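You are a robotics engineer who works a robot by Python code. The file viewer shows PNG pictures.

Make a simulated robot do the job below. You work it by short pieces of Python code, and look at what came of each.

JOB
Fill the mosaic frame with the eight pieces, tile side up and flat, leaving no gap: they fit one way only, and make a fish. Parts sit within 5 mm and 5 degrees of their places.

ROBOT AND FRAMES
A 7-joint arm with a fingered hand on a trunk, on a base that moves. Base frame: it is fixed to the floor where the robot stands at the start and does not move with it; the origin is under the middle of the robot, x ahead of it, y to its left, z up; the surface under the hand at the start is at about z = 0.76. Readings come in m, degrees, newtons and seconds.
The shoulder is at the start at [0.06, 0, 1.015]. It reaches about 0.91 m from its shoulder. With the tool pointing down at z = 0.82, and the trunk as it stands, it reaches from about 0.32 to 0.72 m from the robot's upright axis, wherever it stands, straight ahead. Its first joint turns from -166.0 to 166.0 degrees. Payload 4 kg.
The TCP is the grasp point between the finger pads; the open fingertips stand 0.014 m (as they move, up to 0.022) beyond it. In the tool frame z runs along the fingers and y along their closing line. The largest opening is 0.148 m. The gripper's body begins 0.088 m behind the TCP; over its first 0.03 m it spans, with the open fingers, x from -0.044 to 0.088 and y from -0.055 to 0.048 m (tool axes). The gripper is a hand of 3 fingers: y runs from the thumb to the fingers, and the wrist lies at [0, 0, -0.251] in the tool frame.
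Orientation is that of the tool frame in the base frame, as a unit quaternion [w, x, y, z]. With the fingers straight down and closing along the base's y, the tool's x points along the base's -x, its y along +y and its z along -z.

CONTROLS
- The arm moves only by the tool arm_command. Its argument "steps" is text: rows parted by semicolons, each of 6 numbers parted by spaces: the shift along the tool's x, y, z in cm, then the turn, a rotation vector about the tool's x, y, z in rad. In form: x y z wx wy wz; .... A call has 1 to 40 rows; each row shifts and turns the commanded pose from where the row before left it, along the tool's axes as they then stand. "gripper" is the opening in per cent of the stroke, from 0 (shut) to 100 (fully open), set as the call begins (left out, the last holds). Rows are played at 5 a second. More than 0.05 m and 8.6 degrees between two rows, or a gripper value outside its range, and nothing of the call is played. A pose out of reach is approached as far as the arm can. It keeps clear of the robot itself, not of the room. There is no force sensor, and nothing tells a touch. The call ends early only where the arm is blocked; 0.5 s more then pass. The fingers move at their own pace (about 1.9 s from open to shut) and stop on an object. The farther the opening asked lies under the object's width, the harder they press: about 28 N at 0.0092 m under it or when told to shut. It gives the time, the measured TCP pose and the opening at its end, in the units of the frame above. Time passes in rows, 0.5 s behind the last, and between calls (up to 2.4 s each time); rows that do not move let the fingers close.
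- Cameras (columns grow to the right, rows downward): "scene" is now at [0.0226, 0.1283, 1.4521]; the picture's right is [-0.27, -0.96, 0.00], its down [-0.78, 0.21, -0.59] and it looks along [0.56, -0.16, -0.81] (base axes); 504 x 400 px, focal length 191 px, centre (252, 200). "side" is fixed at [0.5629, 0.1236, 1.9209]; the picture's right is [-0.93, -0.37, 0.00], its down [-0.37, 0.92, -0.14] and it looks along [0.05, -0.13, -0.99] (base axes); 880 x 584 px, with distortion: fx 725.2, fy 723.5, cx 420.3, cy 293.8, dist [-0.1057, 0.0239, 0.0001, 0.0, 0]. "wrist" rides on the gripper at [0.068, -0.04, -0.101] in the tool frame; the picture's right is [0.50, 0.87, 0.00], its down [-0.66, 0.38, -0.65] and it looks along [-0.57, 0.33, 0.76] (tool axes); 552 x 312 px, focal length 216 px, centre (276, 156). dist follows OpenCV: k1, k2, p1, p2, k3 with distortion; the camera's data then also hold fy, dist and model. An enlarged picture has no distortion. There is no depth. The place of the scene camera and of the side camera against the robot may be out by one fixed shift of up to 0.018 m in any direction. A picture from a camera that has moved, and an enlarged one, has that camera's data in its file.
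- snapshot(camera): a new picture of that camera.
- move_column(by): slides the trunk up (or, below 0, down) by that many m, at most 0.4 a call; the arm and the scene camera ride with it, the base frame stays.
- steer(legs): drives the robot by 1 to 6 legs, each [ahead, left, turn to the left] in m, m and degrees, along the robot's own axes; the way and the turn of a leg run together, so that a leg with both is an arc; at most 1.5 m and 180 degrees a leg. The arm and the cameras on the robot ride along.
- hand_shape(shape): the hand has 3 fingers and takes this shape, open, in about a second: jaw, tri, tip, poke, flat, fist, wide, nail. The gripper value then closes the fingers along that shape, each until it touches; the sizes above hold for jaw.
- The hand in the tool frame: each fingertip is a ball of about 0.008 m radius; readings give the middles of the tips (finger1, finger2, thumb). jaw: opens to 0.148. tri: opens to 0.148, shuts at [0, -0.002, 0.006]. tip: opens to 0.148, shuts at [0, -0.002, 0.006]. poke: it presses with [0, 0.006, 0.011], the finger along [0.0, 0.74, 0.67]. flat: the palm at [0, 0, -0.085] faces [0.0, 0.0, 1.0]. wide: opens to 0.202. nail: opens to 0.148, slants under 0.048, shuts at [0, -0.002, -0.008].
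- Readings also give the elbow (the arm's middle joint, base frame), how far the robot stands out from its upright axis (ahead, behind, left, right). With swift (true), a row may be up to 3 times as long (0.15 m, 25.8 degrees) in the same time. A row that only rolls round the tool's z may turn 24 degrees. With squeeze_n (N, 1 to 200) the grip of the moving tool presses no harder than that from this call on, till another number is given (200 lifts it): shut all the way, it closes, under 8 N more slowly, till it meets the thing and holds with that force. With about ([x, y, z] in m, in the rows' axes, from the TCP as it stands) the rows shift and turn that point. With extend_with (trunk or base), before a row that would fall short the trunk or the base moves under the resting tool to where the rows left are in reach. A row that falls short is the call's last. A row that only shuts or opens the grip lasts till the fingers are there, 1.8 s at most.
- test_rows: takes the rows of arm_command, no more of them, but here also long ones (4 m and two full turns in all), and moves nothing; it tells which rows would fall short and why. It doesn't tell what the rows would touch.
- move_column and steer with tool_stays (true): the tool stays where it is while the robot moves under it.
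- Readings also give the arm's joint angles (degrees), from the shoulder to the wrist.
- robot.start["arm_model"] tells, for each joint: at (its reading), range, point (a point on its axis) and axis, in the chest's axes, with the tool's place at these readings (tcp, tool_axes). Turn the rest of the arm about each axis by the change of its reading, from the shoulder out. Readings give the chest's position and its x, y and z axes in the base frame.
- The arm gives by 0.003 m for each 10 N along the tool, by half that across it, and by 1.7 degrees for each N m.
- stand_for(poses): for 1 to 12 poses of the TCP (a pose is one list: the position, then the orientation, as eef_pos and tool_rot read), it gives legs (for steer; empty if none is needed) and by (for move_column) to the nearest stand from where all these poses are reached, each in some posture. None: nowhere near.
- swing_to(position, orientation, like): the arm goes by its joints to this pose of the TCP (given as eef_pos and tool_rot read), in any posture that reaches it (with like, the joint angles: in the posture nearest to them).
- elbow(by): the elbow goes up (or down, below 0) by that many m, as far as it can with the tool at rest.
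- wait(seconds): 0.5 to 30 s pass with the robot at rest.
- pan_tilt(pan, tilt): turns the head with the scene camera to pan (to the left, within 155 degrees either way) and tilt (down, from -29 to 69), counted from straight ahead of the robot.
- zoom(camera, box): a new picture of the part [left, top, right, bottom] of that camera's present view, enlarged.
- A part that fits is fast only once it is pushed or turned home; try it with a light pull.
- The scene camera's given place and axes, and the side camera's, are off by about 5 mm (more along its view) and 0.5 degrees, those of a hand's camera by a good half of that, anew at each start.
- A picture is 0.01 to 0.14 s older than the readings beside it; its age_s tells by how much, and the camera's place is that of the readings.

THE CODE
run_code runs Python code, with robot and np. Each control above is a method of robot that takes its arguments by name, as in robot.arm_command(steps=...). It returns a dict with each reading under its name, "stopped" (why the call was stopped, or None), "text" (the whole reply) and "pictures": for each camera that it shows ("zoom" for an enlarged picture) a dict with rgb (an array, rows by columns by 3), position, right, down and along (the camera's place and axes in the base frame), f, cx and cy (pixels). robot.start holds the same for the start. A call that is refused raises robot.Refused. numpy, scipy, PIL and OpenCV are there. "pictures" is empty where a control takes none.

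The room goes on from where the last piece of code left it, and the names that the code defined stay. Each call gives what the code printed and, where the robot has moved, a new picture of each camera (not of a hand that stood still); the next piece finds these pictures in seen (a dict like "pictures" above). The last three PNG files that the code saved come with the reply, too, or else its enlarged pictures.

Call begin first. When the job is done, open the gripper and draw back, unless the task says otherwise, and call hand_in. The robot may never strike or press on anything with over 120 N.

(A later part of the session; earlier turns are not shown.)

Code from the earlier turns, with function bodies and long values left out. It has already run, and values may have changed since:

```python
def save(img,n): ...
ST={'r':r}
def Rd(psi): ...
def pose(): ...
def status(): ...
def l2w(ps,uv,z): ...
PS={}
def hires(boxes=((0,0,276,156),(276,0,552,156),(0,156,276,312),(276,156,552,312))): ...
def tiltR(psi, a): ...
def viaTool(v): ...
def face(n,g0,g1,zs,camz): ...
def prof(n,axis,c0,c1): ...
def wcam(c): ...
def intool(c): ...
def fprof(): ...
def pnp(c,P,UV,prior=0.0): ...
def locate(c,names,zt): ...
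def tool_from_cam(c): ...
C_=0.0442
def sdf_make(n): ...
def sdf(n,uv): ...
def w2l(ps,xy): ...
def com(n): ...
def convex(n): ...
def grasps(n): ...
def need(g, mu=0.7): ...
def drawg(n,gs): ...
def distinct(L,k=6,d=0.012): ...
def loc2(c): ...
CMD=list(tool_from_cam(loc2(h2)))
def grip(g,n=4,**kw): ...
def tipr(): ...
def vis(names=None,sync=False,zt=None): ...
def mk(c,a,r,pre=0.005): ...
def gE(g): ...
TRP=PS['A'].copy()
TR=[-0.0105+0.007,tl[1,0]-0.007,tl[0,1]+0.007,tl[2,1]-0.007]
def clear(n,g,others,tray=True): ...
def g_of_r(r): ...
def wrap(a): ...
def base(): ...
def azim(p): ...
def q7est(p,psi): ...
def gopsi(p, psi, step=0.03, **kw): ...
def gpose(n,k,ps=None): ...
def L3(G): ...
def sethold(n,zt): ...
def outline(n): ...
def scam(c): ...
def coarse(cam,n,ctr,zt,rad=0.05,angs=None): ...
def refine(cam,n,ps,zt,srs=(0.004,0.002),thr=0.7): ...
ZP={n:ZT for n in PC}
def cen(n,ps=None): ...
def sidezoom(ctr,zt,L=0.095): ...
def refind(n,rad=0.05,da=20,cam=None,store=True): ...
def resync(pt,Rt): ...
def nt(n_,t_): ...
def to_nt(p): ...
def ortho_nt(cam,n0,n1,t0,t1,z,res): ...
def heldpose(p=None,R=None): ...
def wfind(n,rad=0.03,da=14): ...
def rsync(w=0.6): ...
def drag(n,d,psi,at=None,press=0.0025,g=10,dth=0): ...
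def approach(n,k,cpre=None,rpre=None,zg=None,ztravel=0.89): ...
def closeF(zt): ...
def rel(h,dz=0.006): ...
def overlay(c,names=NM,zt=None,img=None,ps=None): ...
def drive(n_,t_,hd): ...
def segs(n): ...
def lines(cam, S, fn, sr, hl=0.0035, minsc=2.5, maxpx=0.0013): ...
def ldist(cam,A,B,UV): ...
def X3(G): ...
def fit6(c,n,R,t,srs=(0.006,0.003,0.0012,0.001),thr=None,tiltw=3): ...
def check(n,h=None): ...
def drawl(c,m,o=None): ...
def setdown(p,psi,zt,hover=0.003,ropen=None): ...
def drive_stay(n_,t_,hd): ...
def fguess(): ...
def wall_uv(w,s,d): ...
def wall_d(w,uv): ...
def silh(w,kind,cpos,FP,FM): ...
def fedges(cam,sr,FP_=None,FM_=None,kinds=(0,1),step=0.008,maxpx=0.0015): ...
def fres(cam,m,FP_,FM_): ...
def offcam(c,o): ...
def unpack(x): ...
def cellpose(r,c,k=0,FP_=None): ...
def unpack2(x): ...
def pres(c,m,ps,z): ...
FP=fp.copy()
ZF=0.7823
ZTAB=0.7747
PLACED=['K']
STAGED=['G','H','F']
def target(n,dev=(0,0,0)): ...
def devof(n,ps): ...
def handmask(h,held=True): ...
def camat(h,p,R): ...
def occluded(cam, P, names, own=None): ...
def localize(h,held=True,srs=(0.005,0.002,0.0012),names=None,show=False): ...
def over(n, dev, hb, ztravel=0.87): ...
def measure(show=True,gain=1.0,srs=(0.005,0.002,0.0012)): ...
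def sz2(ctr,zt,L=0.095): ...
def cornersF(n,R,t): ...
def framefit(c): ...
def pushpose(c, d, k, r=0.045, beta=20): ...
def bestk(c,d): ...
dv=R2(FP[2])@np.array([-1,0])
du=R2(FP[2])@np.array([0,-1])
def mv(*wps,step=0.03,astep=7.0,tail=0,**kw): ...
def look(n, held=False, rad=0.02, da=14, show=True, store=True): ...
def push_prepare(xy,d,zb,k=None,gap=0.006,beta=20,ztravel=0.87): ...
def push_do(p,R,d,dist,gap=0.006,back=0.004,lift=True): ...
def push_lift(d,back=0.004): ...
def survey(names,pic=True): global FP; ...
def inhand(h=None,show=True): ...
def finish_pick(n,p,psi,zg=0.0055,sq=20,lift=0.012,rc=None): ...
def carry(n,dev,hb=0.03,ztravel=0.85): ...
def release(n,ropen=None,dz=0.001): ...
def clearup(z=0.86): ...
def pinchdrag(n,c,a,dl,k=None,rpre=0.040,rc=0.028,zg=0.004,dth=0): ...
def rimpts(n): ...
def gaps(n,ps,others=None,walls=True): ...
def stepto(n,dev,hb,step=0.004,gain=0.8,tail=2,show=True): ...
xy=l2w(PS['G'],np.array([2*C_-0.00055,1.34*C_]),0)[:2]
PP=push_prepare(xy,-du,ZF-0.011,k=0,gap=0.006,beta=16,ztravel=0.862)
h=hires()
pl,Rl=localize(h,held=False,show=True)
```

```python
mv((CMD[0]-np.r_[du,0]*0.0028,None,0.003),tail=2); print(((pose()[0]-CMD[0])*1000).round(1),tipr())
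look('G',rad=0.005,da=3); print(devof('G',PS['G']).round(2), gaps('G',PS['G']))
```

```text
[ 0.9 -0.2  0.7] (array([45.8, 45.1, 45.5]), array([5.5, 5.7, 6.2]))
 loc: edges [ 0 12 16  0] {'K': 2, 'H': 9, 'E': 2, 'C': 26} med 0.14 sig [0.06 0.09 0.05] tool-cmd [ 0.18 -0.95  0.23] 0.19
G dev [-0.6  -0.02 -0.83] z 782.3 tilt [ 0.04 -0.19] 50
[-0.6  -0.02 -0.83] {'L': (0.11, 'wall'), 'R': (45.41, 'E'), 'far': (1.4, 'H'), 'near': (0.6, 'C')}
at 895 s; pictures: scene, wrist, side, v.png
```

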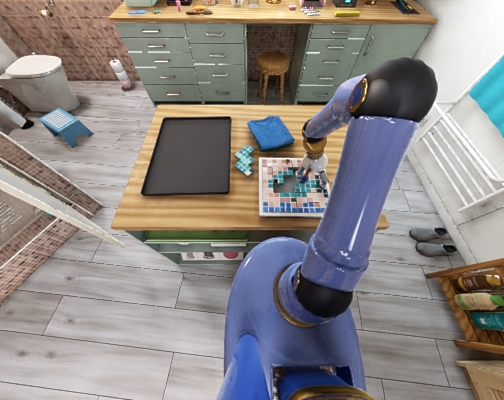

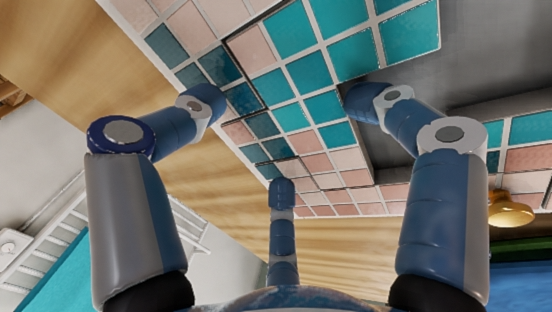

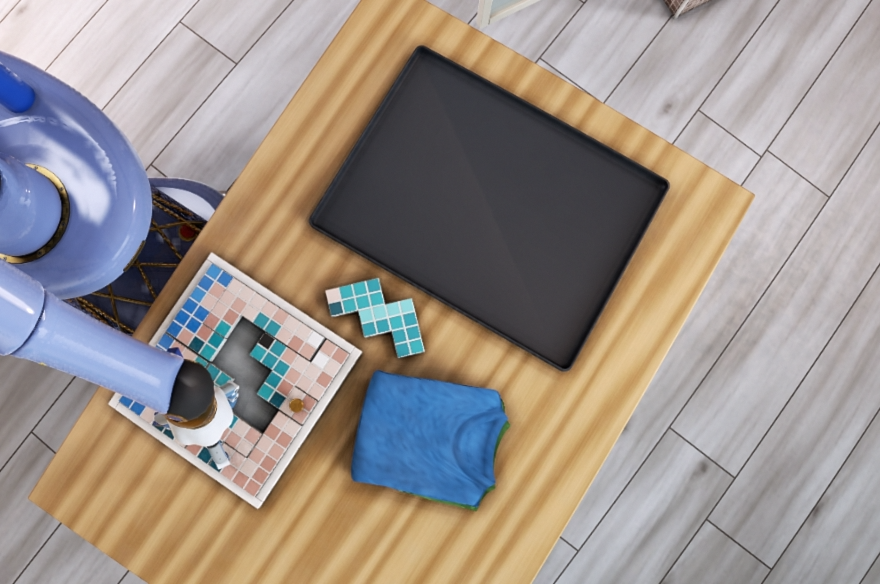

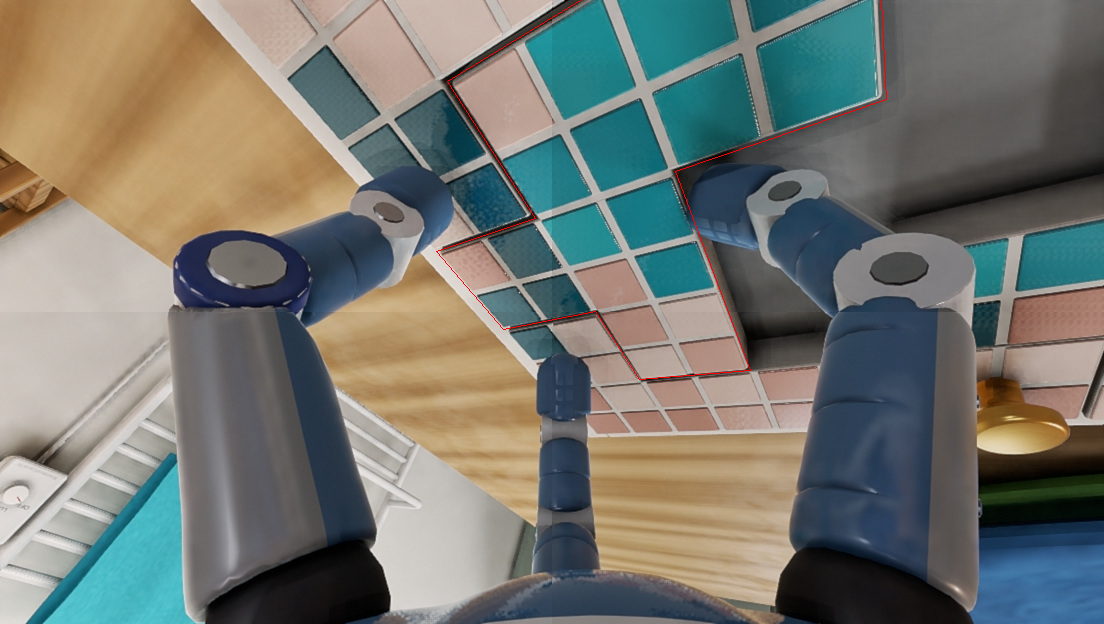

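```python
mv((CMD[0]-np.r_[du,0]*0.0015,None,0.003),tail=2); print(((pose()[0]-CMD[0])*1000).round(1),tipr())
look('G',rad=0.004,da=2); print(devof('G',PS['G']).round(2), gaps('G',PS['G']))
t=np.array(ST['r']['fingertips'])[0]; pl,Rl=localize(hires(),held=False,names=['H','C','E']); w=Rl@t+pl; print('tip in G coords',(w2l(PS['G'],w[:2])*1000).round(1),'z over floor',(w[2]-ZF+0.0151)*1000)
mv((CMD[0]+np.r_[du,0]*0.0015-np.r_[dv,0]*0.005,None,0.003),tail=2); print(((pose()[0]-CMD[0])*1000).round(1),tipr())
look('G',rad=0.004,da=2); print(devof('G',PS['G']).round(2), gaps('G',PS['G']))
t=np.array(ST['r']['fingertips'])[0]; pl,Rl=localize(hires(),held=False,names=['H','C','E']); w=Rl@t+pl; print('tip in G coords',(w2l(PS['G'],w[:2])*1000).round(1),'z over floor',(w[2]-ZF+0.0151)*1000)
```

```text
[-2.  -0.9  1.1] (array([47.5, 45.1, 45.5]), array([5.9, 5.7, 6.2]))
 loc: edges [ 0 12 16  0] {'K': 2, 'H': 11, 'E': 2, 'C': 27} med 0.14 sig [0.05 0.07 0.05] tool-cmd [-0.21 -0.56  0.14] 0.18
G dev [-0.74 -0.2  -0.56] z 782.3 tilt [ 0.04 -0.2 ] 50
[-0.74 -0.2  -0.56] {'L': (0.1, 'wall'), 'R': (45.91, 'E'), 'far': (1.52, 'H'), 'near': (0.8, 'C')}
 loc: edges [ 0 12 16  0] {'H': 11, 'C': 27, 'E': 2} med 0.15 sig [0.05 0.07 0.05] tool-cmd [0.   0.01 0.  ] 0.18
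tip in G coords [94.5 59.6] z over floor 13.706430636059473
[-0.8  0.6  0.7] (array([46.7, 45.1, 45.5]), array([5.7, 5.7, 6.2]))
 loc: edges [ 0 12 16  0] {'K': 2, 'H': 14, 'E': 2, 'C': 26} med 0.15 sig [0.05 0.05 0.05] tool-cmd [-1.34  0.56 -0.32] 0.14
G dev [-0.96 -1.42  0.42] z 782.3 tilt [ 0.03 -0.19] 51
[-0.96 -1.42  0.42] {'L': (0.09, 'wall'), 'R': (3.53, 'B'), 'far': (0.22, 'H'), 'near': (1.86, 'C')}
 loc: edges [ 0 12 16  0] {'H': 14, 'C': 26, 'E': 2} med 0.15 sig [0.05 0.05 0.05] tool-cmd [0.   0.01 0.  ] 0.14
tip in G coords [95.1 59.9] z over floor 13.77743722189617
at 897 s; pictures: scene, wrist, side, v.png
```

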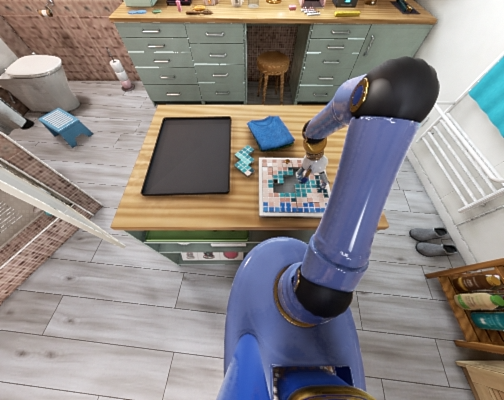

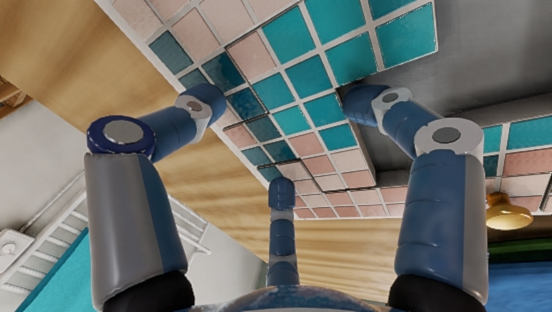

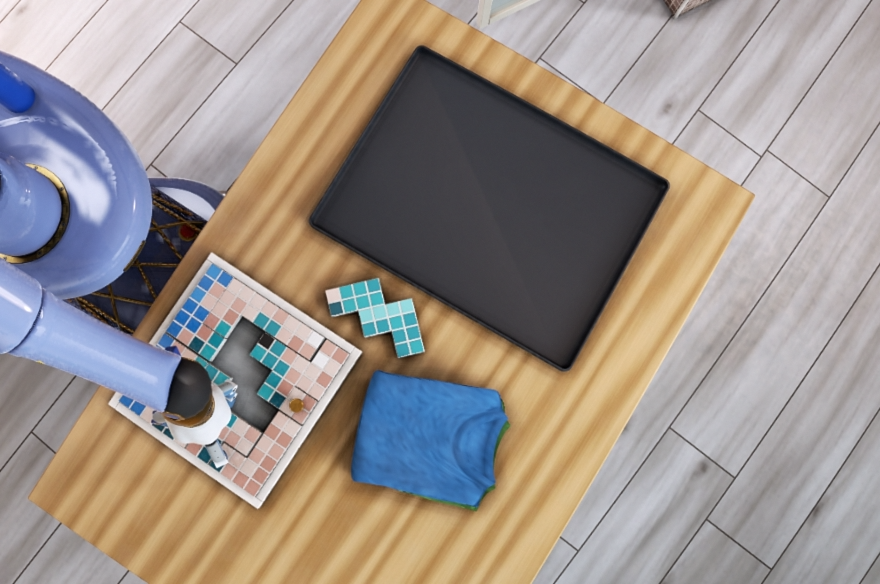

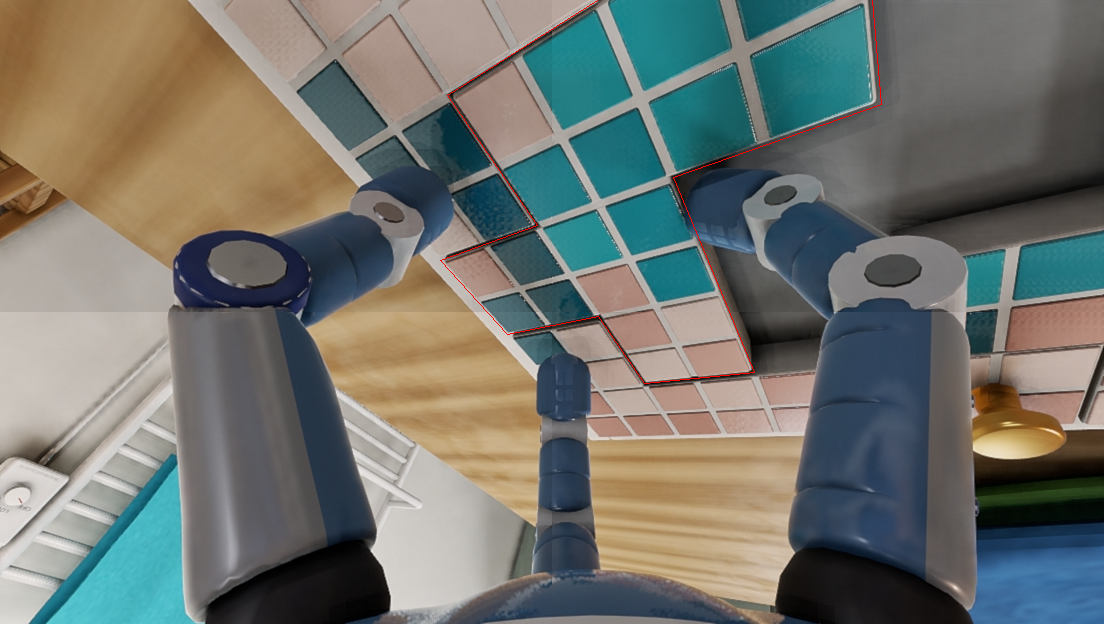

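```python
push_lift(-du,back=0.007); PLACED.append('G'); ZP['G']=ZF
gopsi(np.r_[nt(0.88,0.02),0.88],90); rsync()
survey(['H','E','A','B','C','D','G'])
for dev in [(0,-0.5,0),(-0.3,-0.5,0),(-0.3,-0.5,0.3),(-0.3,-0.3,0)]: print(dev,gaps('F',target('F',dev)))
refind('F',0.015,6)
```

```text
frame moved [-0.1  -0.06] -0.004 134
H dev [-0.54 -1.05 -0.38] | free fit z 782.5 tilt [-0.1 -0.1] 36
E dev [0.2  0.82 0.04] | free fit z 783.1 tilt [ 0.3 -0.1] 46
A dev [ 0.67 -2.16 -0.01] | free fit z 783.4 tilt [0.1 0.4] 42
B dev [ 0.93 -1.2  -0.02] | free fit z 782.9 tilt [-0.3  0.1] 44
C dev [-1.05  0.52 -0.11] | free fit z 783.6 tilt [-0.3  0.4] 40
D dev [-0.95 -1.26 -0.  ] | free fit z 780.7 tilt [ 0.2 -0.2] 28
G dev [-0.98 -1.37  0.41] | free fit z 782.2 tilt [ 0.3 -0.1] 52
(0, -0.5, 0) {'L': (1.51, 'G'), 'R': (1.29, 'E'), 'far': (1.7, 'B'), 'near': (1.58, 'E')}
(-0.3, -0.5, 0) {'L': (1.21, 'G'), 'R': (1.59, 'E'), 'far': (1.7, 'B'), 'near': (1.88, 'E')}
(-0.3, -0.5, 0.3) {'L': (1.55, 'G'), 'R': (1.22, 'E'), 'far': (1.55, 'B'), 'near': (1.72, 'E')}
(-0.3, -0.3, 0) {'L': (1.21, 'G'), 'R': (1.59, 'E'), 'far': (1.9, 'B'), 'near': (1.88, 'E')}
F score 0.85 nodes 9 rms 0.04 centre [672.6  46. ] ang 35.31 moved [1.7 2.2] 0.0
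at 902 s; pictures: scene, wrist, side, o.png
```

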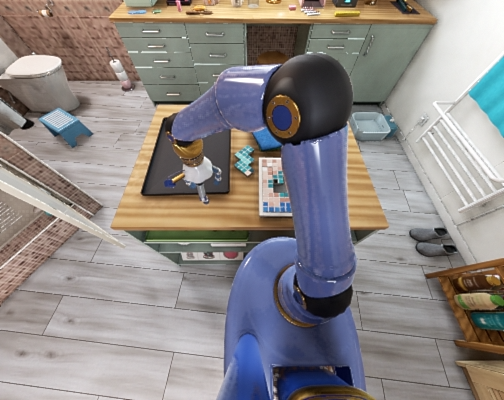

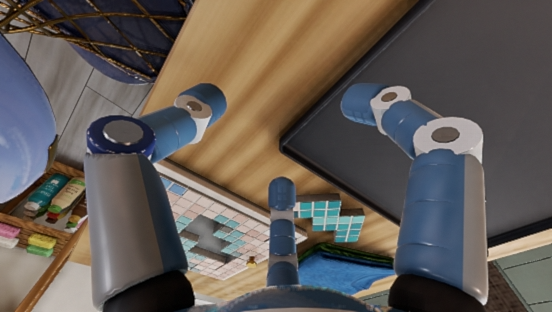

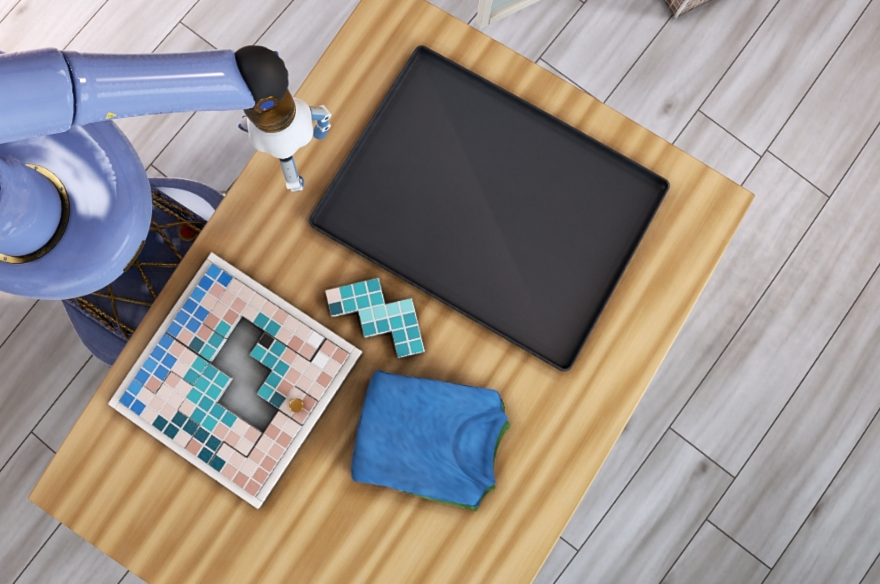

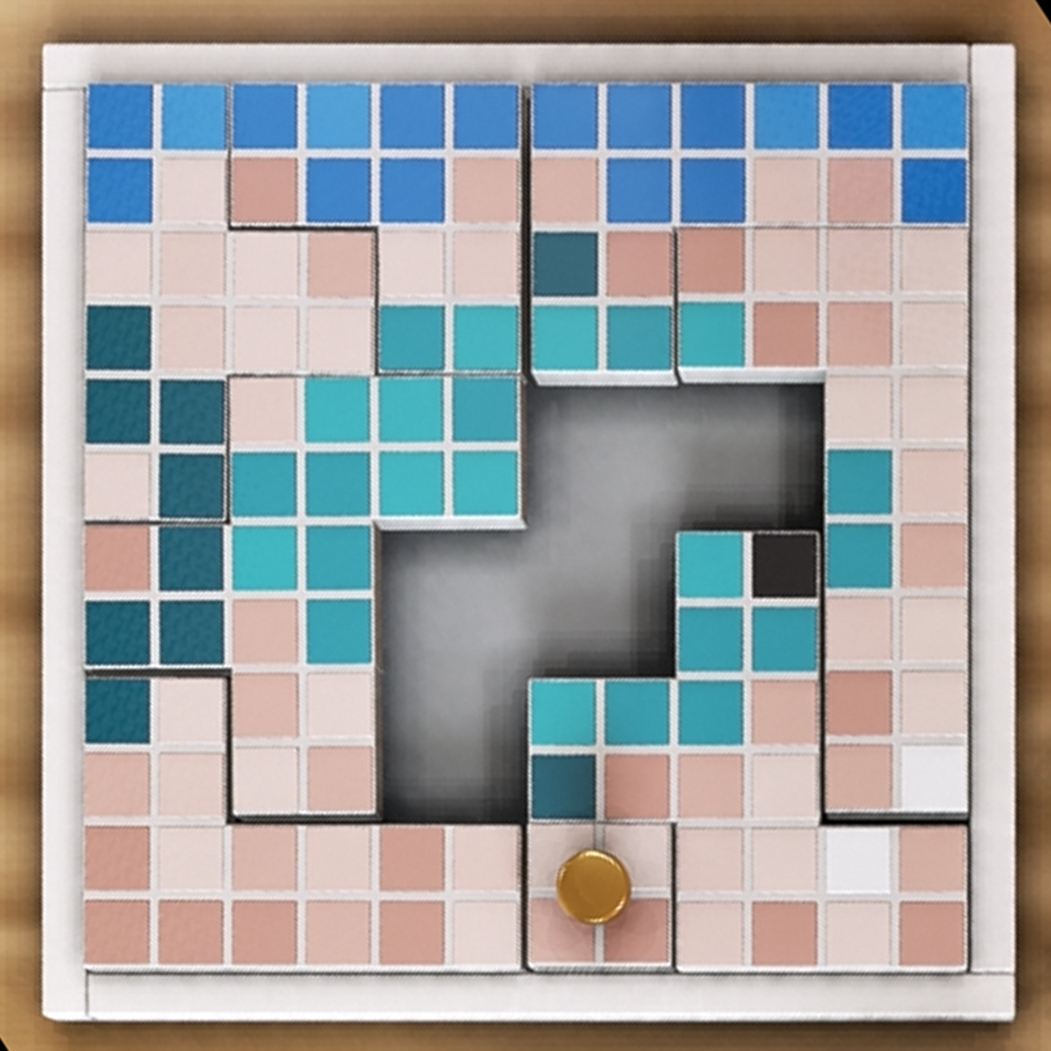

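```python
for k in range(3):
    a=gpose('F',k); b=gpose('F',k,target('F')); print(k,a[1].round(1),round(q7est(*a),1),'->',b[1].round(1),round(q7est(*b),1))
img=sidezoom(cen('F'),ZTAB,0.13); 
import cv2
im=np.ascontiguousarray(img['rgb']).copy()
g=mk([0.0637,0.0637],45,0.048,0)
for e in gE(g):
    P=l2w(PS['F'],g['c']+0.048*e,ZTAB); print('tip in tray coords',w2l(TRP,P[:2]).round(4),TR,'frame coords',w2l(FP,P[:2]).round(4))
save(im,'v.png'); print(ZP['F'])
```

```text
0 -9.7 104.2 -> 123.8 -46.4
1 -129.7 -135.8 -> 3.8 73.6
2 110.3 -15.8 -> -116.2 -166.4
tip in tray coords [-0.0449  0.0864] [-0.0035000000000000005, np.float64(0.3445250845474636), np.float64(-0.08274480659484189), np.float64(0.3856432054177189)] frame coords [0.3727 0.2664]
tip in tray coords [-0.1179  0.1261] [-0.0035000000000000005, np.float64(0.3445250845474636), np.float64(-0.08274480659484189), np.float64(0.3856432054177189)] frame coords [0.3018 0.3098]
tip in tray coords [-0.1158  0.043 ] [-0.0035000000000000005, np.float64(0.3445250845474636), np.float64(-0.08274480659484189), np.float64(0.3856432054177189)] frame coords [0.2996 0.2267]
0.7746854576633257
at 902 s; pictures: v.png
```

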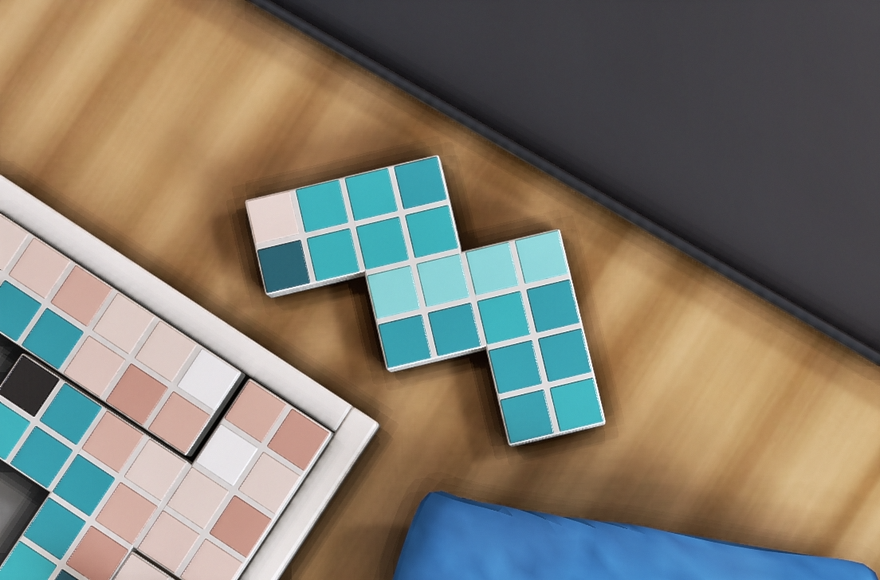

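```python
p,psi,h=approach('F',0,cpre=[0.0637,0.0637],rpre=0.048,ztravel=0.87)
mv((np.r_[p,ZP['F']+0.021],Rd(psi),0.006),tail=1); pt,Rt,h=check('F'); resync(pt,Rt)
save(h['rgb'],'v.png'); status()
```

```text
check F k 50 rms 0.14 tool-cmd [ 0.38  0.41 -0.21] yaw -0.04 tilt [-0.21  0.21]
(array([48. , 48.6, 48.2]), array([4.9, 5.9, 7. ])) [-15.3, 50.5, 0.1, 73.2, -0.2, 56.1, 105.0]
check F k 50 rms 0.14 tool-cmd [ 0.22  0.32 -0.46] yaw -0.03 tilt [-0.28  0.22]
p [0.674  0.0621 0.7944] yaw -9.76 tilt [-0.23  0.02] open 0.0809 q [-15.3, 50.8, 0.1, 73.3, -0.1, 55.7, 105.0] base [1.3045, 0.1025, 169.9] t 907.9
at 908 s; pictures: scene, wrist, side, v.png
```

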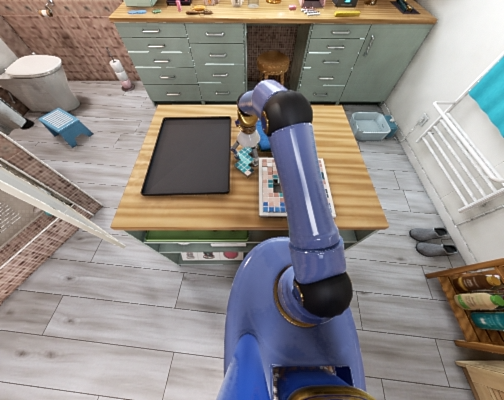

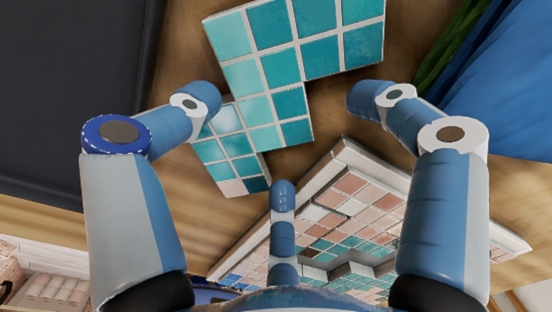

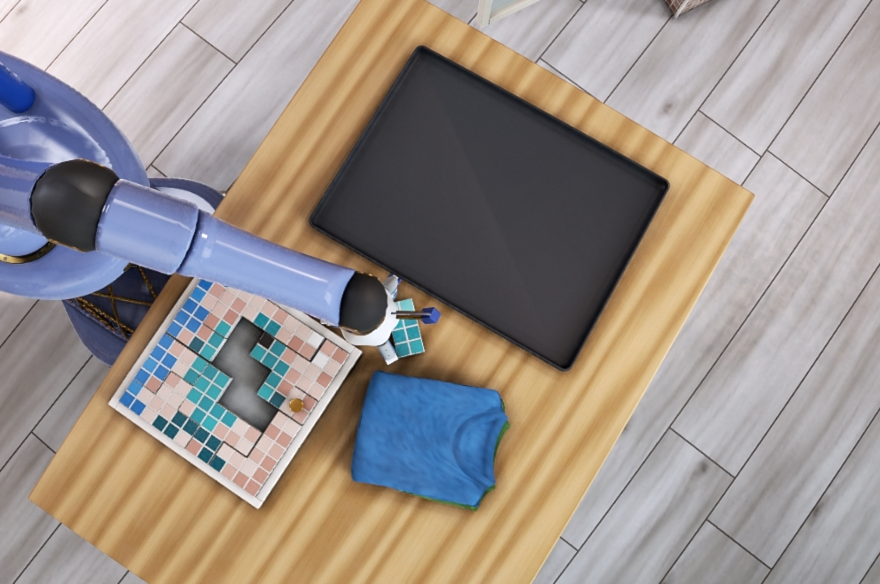

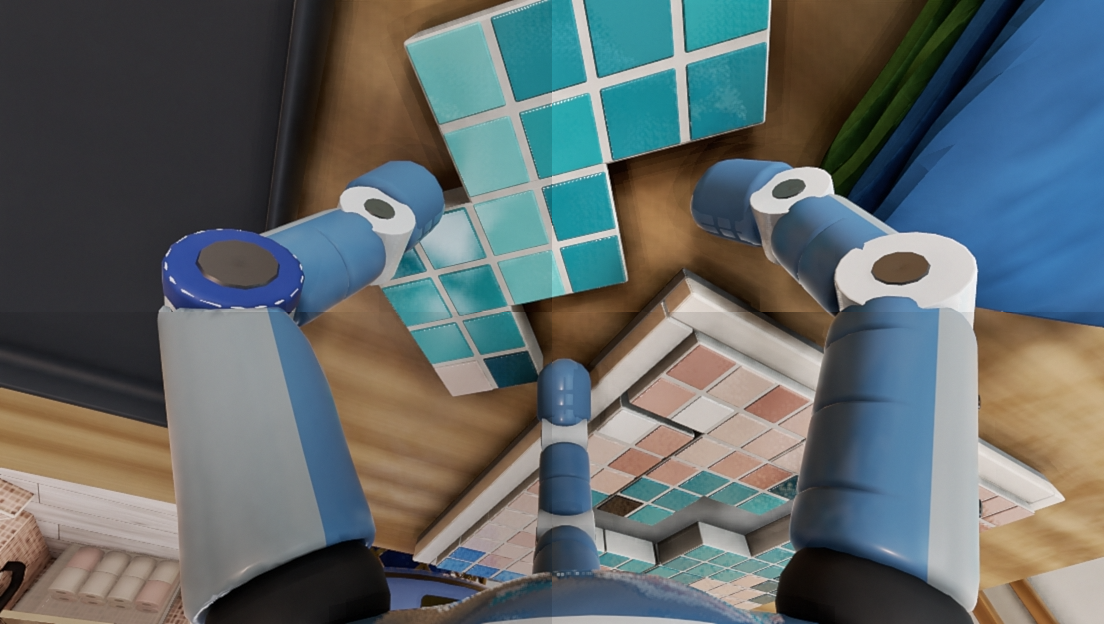

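```python
h=finish_pick('F',p,psi,zg=0.0052,sq=20,lift=0.008)
STAGED.remove('F')
save(h['rgb'],'v.png'); status()
```

```text
check F k 54 rms 0.16 tool-cmd [ 0.21  0.2  -0.14] yaw -0.06 tilt [-0.18  0.11]
inhand F [ 0.14 -9.15  5.05] tilt [0.19 0.08] yaw 134.93 n 54 rms 0.16
(array([44. , 44. , 44.9]), array([5.9, 5.6, 5.3]))
inhand F [-0.   -6.08  4.98] tilt [0.24 0.06] yaw 134.94 n 55 rms 0.17
(array([40. , 39.8, 42.2]), array([5.1, 6.1, 5.6]))
inhand F [-0.13 -0.92  5.  ] tilt [0.22 0.08] yaw 134.96 n 55 rms 0.17
(array([37.5, 36.4, 37. ]), array([6.6, 6.4, 7.1]))
inhand F [0.21 0.67 5.79] tilt [0.23 0.01] yaw 134.71 n 55 rms 0.15
(array([32.4, 31.7, 31.6]), array([4.5, 5.2, 5. ]))
inhand F [0.26 1.65 4.88] tilt [ 0.23 -0.27] yaw 134.53 n 54 rms 0.14
inhand F [0.16 1.54 4.89] tilt [ 0.22 -0.36] yaw 134.73 n 54 rms 0.14
(array([32.4, 32.1, 31.8]), array([4.5, 4.9, 5.8]))
inhand F [0.22 1.31 4.92] tilt [ 0.22 -0.4 ] yaw 134.63 n 54 rms 0.13
p [0.6719 0.0526 0.7876] yaw -9.76 tilt [-0.23  0.02] open 0.0495 q [-16.3, 52.0, -0.1, 72.3, 0.0, 55.5, 105.8] base [1.3045, 0.1025, 169.9] t 918.6
at 919 s; pictures: scene, wrist, side, v.png
```

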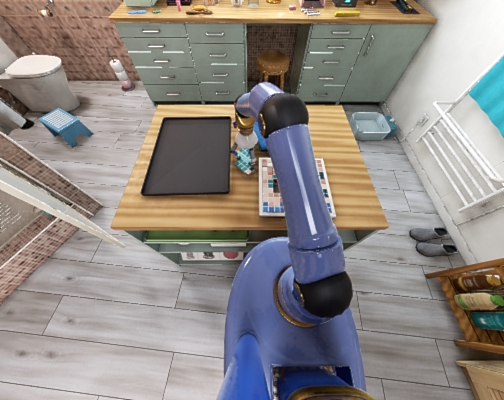

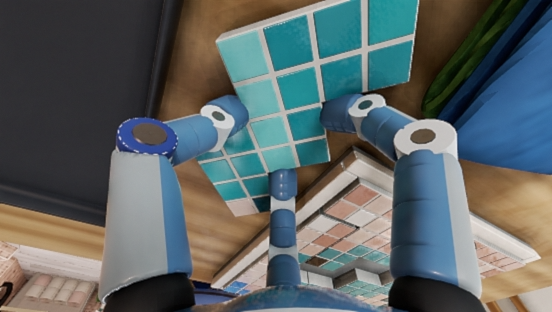

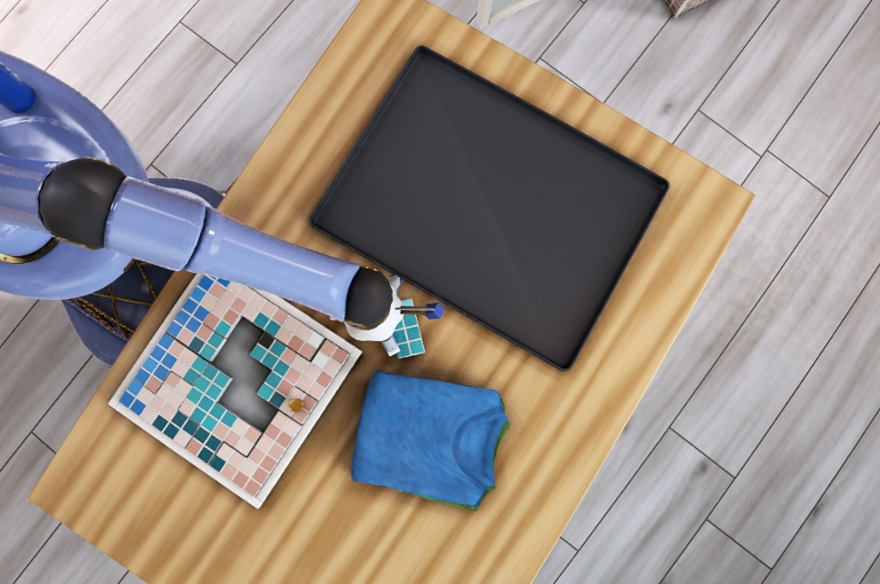

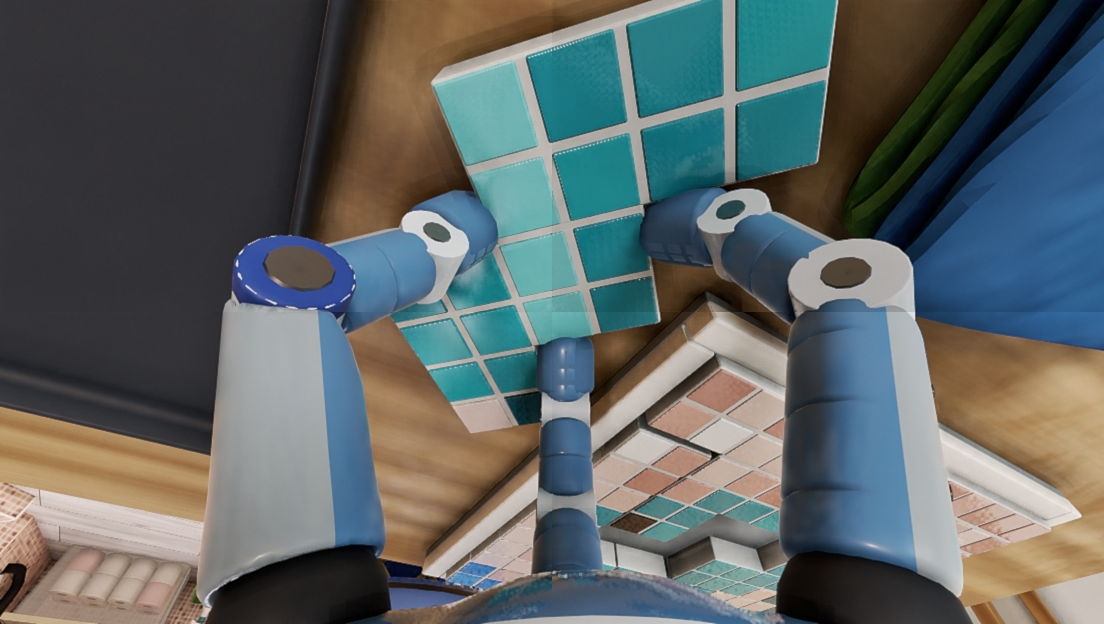

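```python
dvF=(-0.12,-0.45,0.0)
carry('F',dvF,hb=0.03,ztravel=0.85)
o=measure(); print(gaps('F',o[0]))
o=stepto('F',dvF,0.023)
o=stepto('F',dvF,0.018)
status()
```

```text
inhand F [0.25 1.28 4.92] tilt [ 0.21 -0.45] yaw 134.60 n 54 rms 0.14
inhand F [0.22 0.59 4.89] tilt [ 0.2 -0.9] yaw 134.60 n 54 rms 0.15
p [0.8233 0.21   0.8186] yaw 123.53 tilt [0.98 0.13] open 0.0501 q [25.6, 32.6, 29.0, 109.6, -22.4, 44.4, -27.6] base [1.3045, 0.1025, 169.9] t 925.9
inhand F [0.22 0.58 4.88] tilt [ 0.2  -0.91] yaw 134.59 n 54 rms 0.16
 loc: edges [ 0 16  9  8] {'K': 4, 'H': 21, 'E': 20, 'A': 9, 'C': 7, 'D': 1, 'G': 15} med 0.13 sig [0.04 0.04 0.04] tool-cmd [-0.25 -0.64 -0.08] 0.13
 => F dev [0.76 0.06 0.16] underside 30.6 tilt [-0.07  0.23]
{'L': (2.45, 'G'), 'R': (0.36, 'E'), 'far': (1.38, 'A'), 'near': (0.74, 'E')}
inhand F [0.22 0.58 4.88] tilt [ 0.2  -0.92] yaw 134.59 n 54 rms 0.15
 loc: edges [ 0 16  8  8] {'K': 4, 'H': 19, 'E': 23, 'A': 12, 'C': 10, 'D': 1, 'G': 17} med 0.13 sig [0.03 0.03 0.03] tool-cmd [-0.65  0.61 -0.25] 0.16
 => F dev [-0.64  0.31  0.16] underside 22.8 tilt [-0.13 -0.27]
    gaps {'L': (1.05, 'G'), 'R': (1.74, 'E'), 'far': (1.63, 'G'), 'near': (1.27, 'C')}
inhand F [0.23 0.57 4.88] tilt [ 0.19 -0.91] yaw 134.59 n 54 rms 0.14
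 loc: edges [ 0 15  8  8] {'K': 4, 'H': 19, 'E': 27, 'A': 12, 'C': 10, 'D': 1, 'G': 15} med 0.11 sig [0.03 0.03 0.03] tool-cmd [-0.33 -0.74 -0.58] 0.14
 => F dev [ 0.67 -0.27  0.14] underside 17.4 tilt [-0.02  0.24]
    gaps {'L': (2.34, 'G'), 'R': (0.46, 'E'), 'far': (1.45, 'A'), 'near': (0.84, 'E')}
p [0.8238 0.2094 0.8053] yaw 123.54 tilt [0.82 0.08] open 0.0499 q [25.0, 33.9, 28.1, 110.0, -23.3, 42.6, -26.9] base [1.3045, 0.1025, 169.9] t 927.7
at 928 s; pictures: scene, wrist, side, v.png
```

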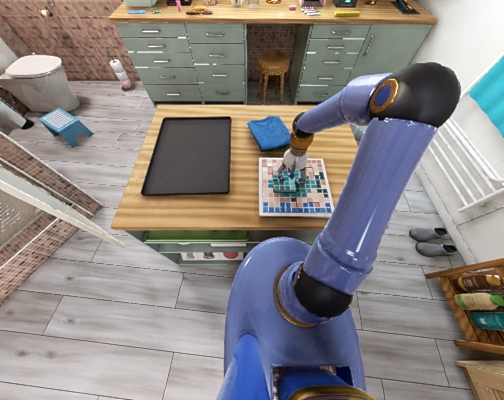

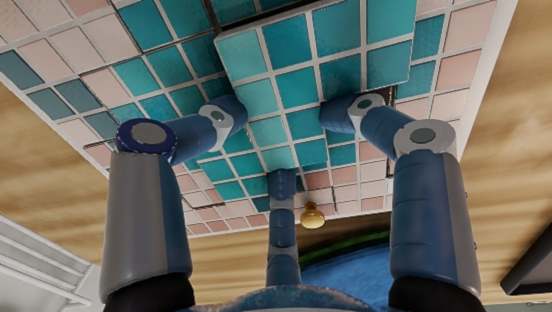

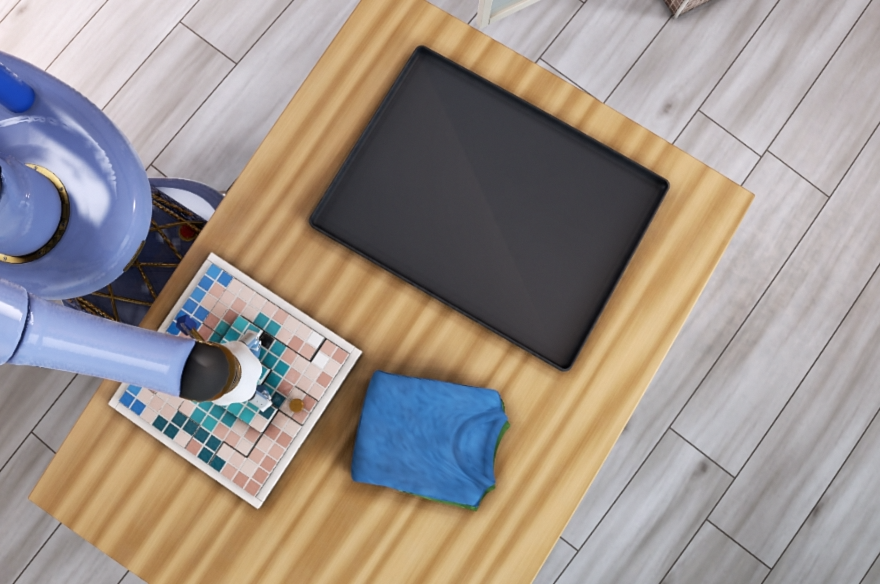

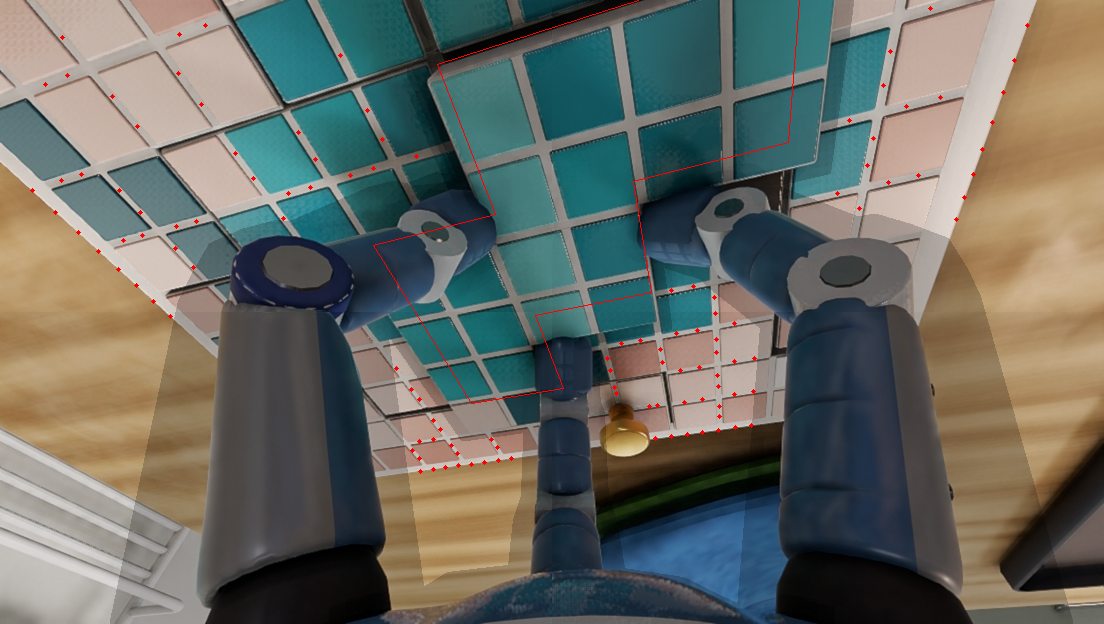

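```python
def mingap(o): return min(v[0] for v in gaps('F',o[0]).values())
for i in range(5):
    o=stepto('F',dvF,0.0162,step=0.003,show=False)
    if mingap(o)>0.95: break
    o=stepto('F',dvF,0.019,step=0.003,show=False)
print(mingap(o),o[1])
```

```text
inhand F [0.28 0.48 4.88] tilt [ 0.17 -0.9 ] yaw 134.52 n 54 rms 0.15
 loc: edges [ 0 15  7  8] {'K': 4, 'H': 18, 'E': 25, 'A': 12, 'C': 11, 'D': 1, 'G': 15} med 0.11 sig [0.03 0.03 0.03] tool-cmd [-0.24  0.53  0.47] -0.35
 => F dev [-0.61 -0.23 -0.28] underside 16.7 tilt [-0.09 -0.21]
    gaps {'L': (0.57, 'G'), 'R': (1.91, 'E'), 'far': (1.76, 'G'), 'near': (1.87, 'E')}
inhand F [0.28 0.48 4.88] tilt [ 0.18 -0.91] yaw 134.51 n 54 rms 0.15
 loc: edges [ 0 15  7  9] {'K': 5, 'H': 16, 'E': 27, 'A': 12, 'C': 10, 'D': 1, 'G': 16} med 0.13 sig [0.03 0.03 0.04] tool-cmd [ 0.28 -0.02 -0.1 ] -0.0
 => F dev [-0.15 -0.71  0.01] underside 18.9 tilt [0.27 0.  ]
    gaps {'L': (1.37, 'G'), 'R': (1.44, 'E'), 'far': (1.48, 'B'), 'near': (1.73, 'E')}
inhand F [0.28 0.47 4.88] tilt [ 0.17 -0.9 ] yaw 134.51 n 54 rms 0.15
 loc: edges [ 0 15  8  9] {'K': 5, 'H': 18, 'E': 25, 'A': 12, 'C': 11, 'D': 2, 'G': 14} med 0.13 sig [0.03 0.03 0.03] tool-cmd [ 0.37  0.14 -0.22] -0.01
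 => F dev [-0.33 -0.77 -0.01] underside 16.0 tilt [ 0.22 -0.01]
    gaps {'L': (1.18, 'G'), 'R': (1.62, 'E'), 'far': (1.44, 'B'), 'near': (1.91, 'E')}
1.18 0.015964291515246032
at 930 s; pictures: scene, wrist, side, 1974_zoom.png, 1975_zoom.png, 1976_zoom.png
```

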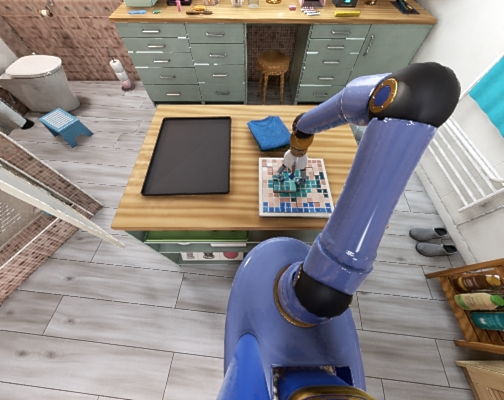

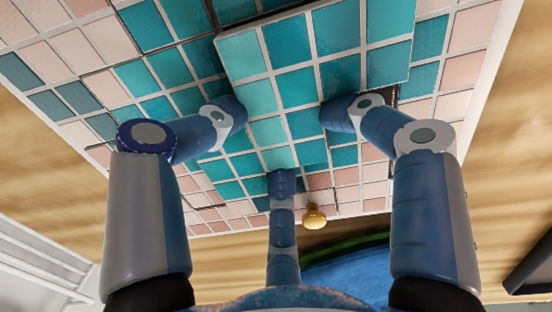

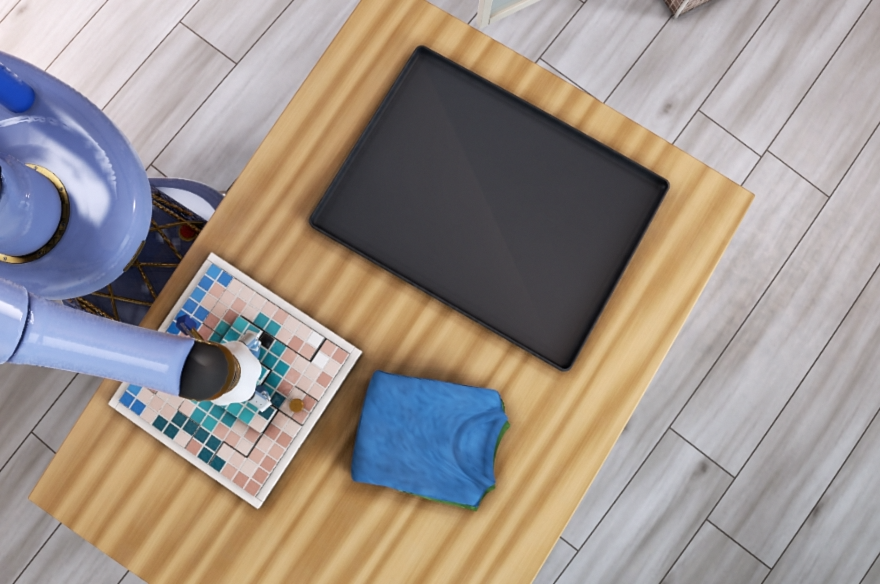

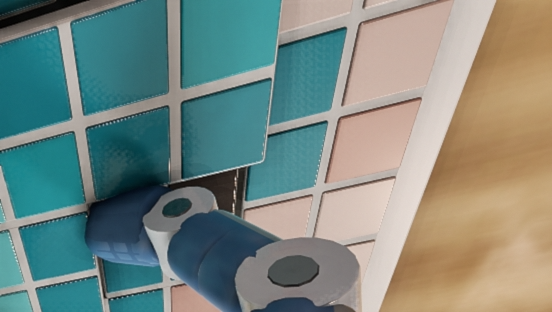

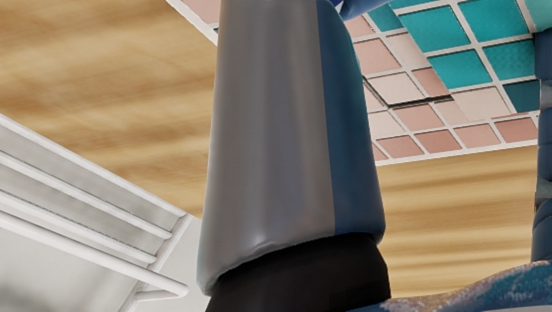

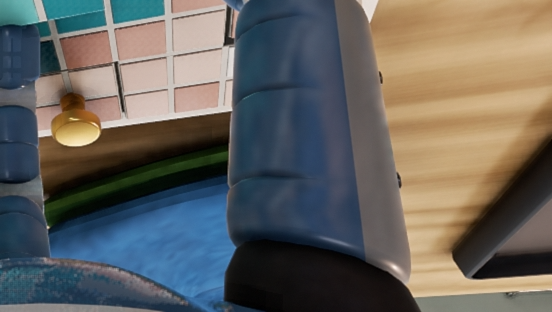

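```python
dvF=(-0.2,-0.6,0.0)
o=stepto('F',dvF,0.0138,step=0.003)
if np.abs(o[2]).max()<0.8 and abs(o[1]-0.0138)<0.0008:
    o=stepto('F',dvF,0.0121,step=0.003)
print(tipr()); status()
```

```text
inhand F [0.28 0.47 4.88] tilt [ 0.18 -0.91] yaw 134.51 n 54 rms 0.16
 loc: edges [ 0 15  8  9] {'K': 4, 'H': 18, 'E': 25, 'A': 12, 'C': 14, 'D': 2, 'G': 16} med 0.13 sig [0.03 0.03 0.03] tool-cmd [-0.12  0.07 -0.  ] -0.01
 => F dev [-0.24 -0.49 -0.01] underside 13.8 tilt [-0.26  0.1 ]
    gaps {'L': (1.26, 'G'), 'R': (1.53, 'E'), 'far': (1.72, 'B'), 'near': (1.83, 'E')}
inhand F [0.28 0.47 4.88] tilt [ 0.17 -0.91] yaw 134.51 n 54 rms 0.16
 loc: edges [ 0 14  8  9] {'K': 4, 'H': 18, 'E': 27, 'A': 11, 'C': 14, 'D': 2, 'G': 17} med 0.12 sig [0.03 0.03 0.03] tool-cmd [-0.28  0.08 -0.12] -0.01
 => F dev [-0.23 -0.33 -0.01] underside 12.0 tilt [-0.26  0.1 ]
    gaps {'L': (1.27, 'G'), 'R': (1.52, 'E'), 'far': (1.88, 'B'), 'near': (1.82, 'E')}
(array([32. , 30.9, 31.8]), array([5. , 5. , 5.8]))
p [0.8235 0.2111 0.7994] yaw 123.28 tilt [1.24 0.37] open 0.0501 q [24.4, 34.6, 27.5, 109.9, -23.8, 42.2, -26.4] base [1.3045, 0.1025, 169.9] t 931.2
at 931 s; pictures: scene, wrist, side, v.png
```

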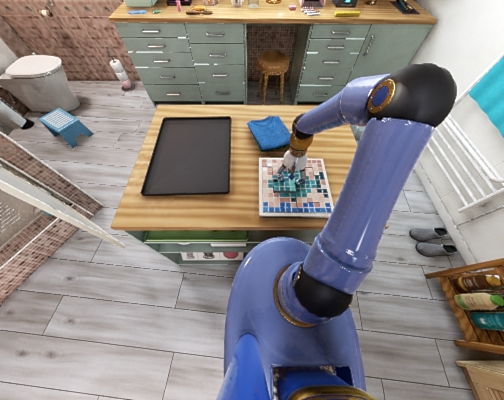

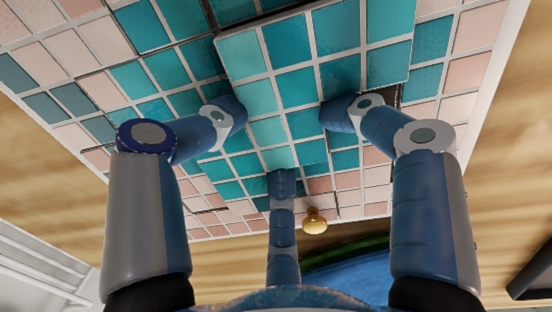

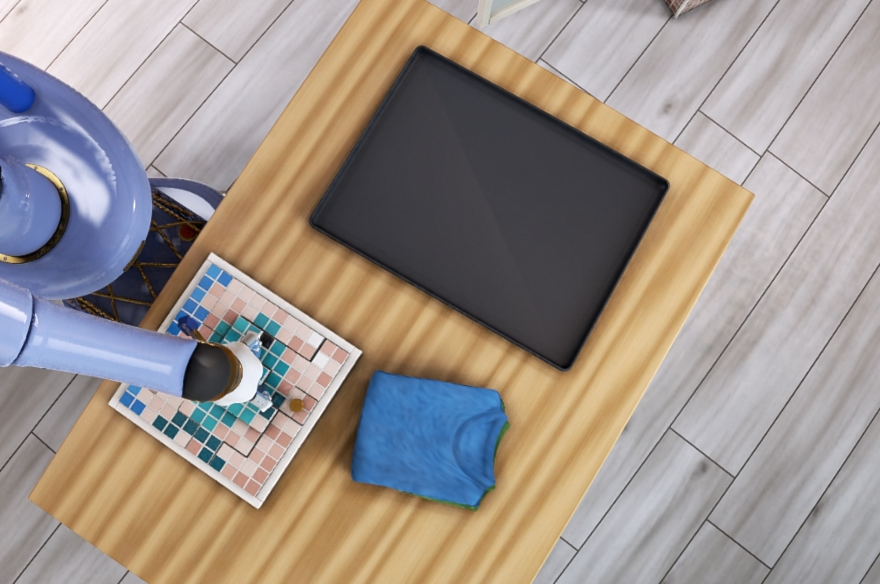

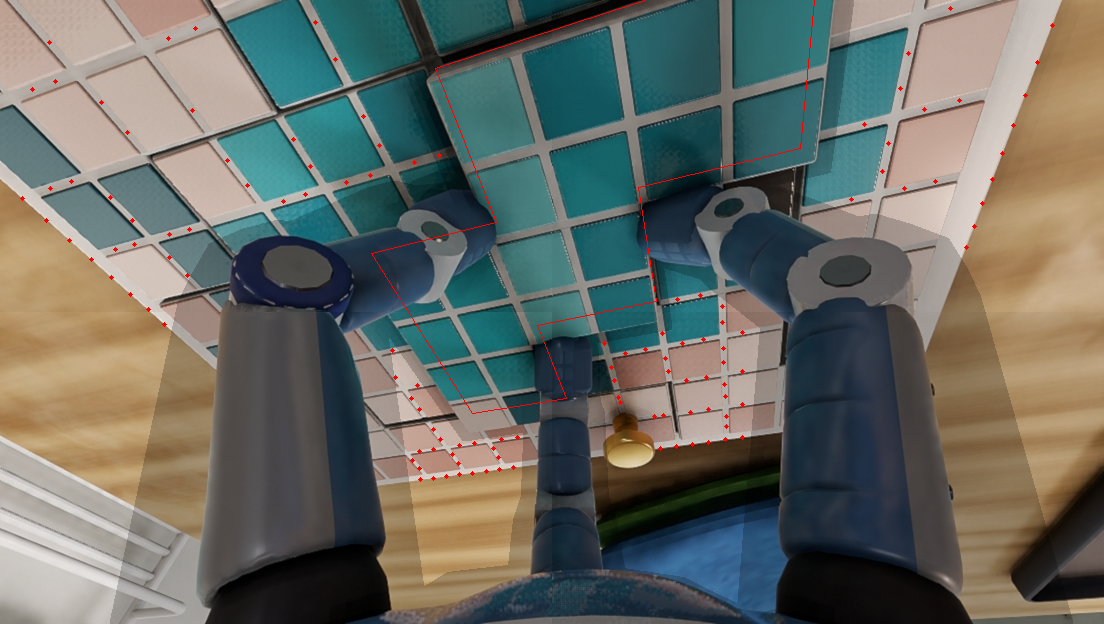

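```python
ps,hb_,tl=release('F',0.037,dz=0.012)
status()
```

```text
(array([37.5, 36.6, 37.5]), array([6.6, 5.8, 5.6]))
released: grip centre [ 0.36  0.09 17.09] tilt [ 0.26 -0.89] yaw 134.36 54 0.14
 loc: edges [ 0 15  7  8] {'K': 4, 'H': 19, 'E': 32, 'A': 11, 'C': 18, 'D': 1, 'G': 17} med 0.12 sig [0.03 0.03 0.03] tool-cmd [-0.2  -0.07  0.22] 0.01
 released F [-0.44 -0.65  0.15] height 0.0 [ 0.06 -0.05]
p [0.8233 0.211  0.7997] yaw 123.28 tilt [0.68 0.29] open 0.0588 q [24.4, 34.4, 27.5, 110.3, -23.9, 41.6, -26.2] base [1.3045, 0.1025, 169.9] t 933.1
at 933 s; pictures: scene, wrist, side, v.png
```

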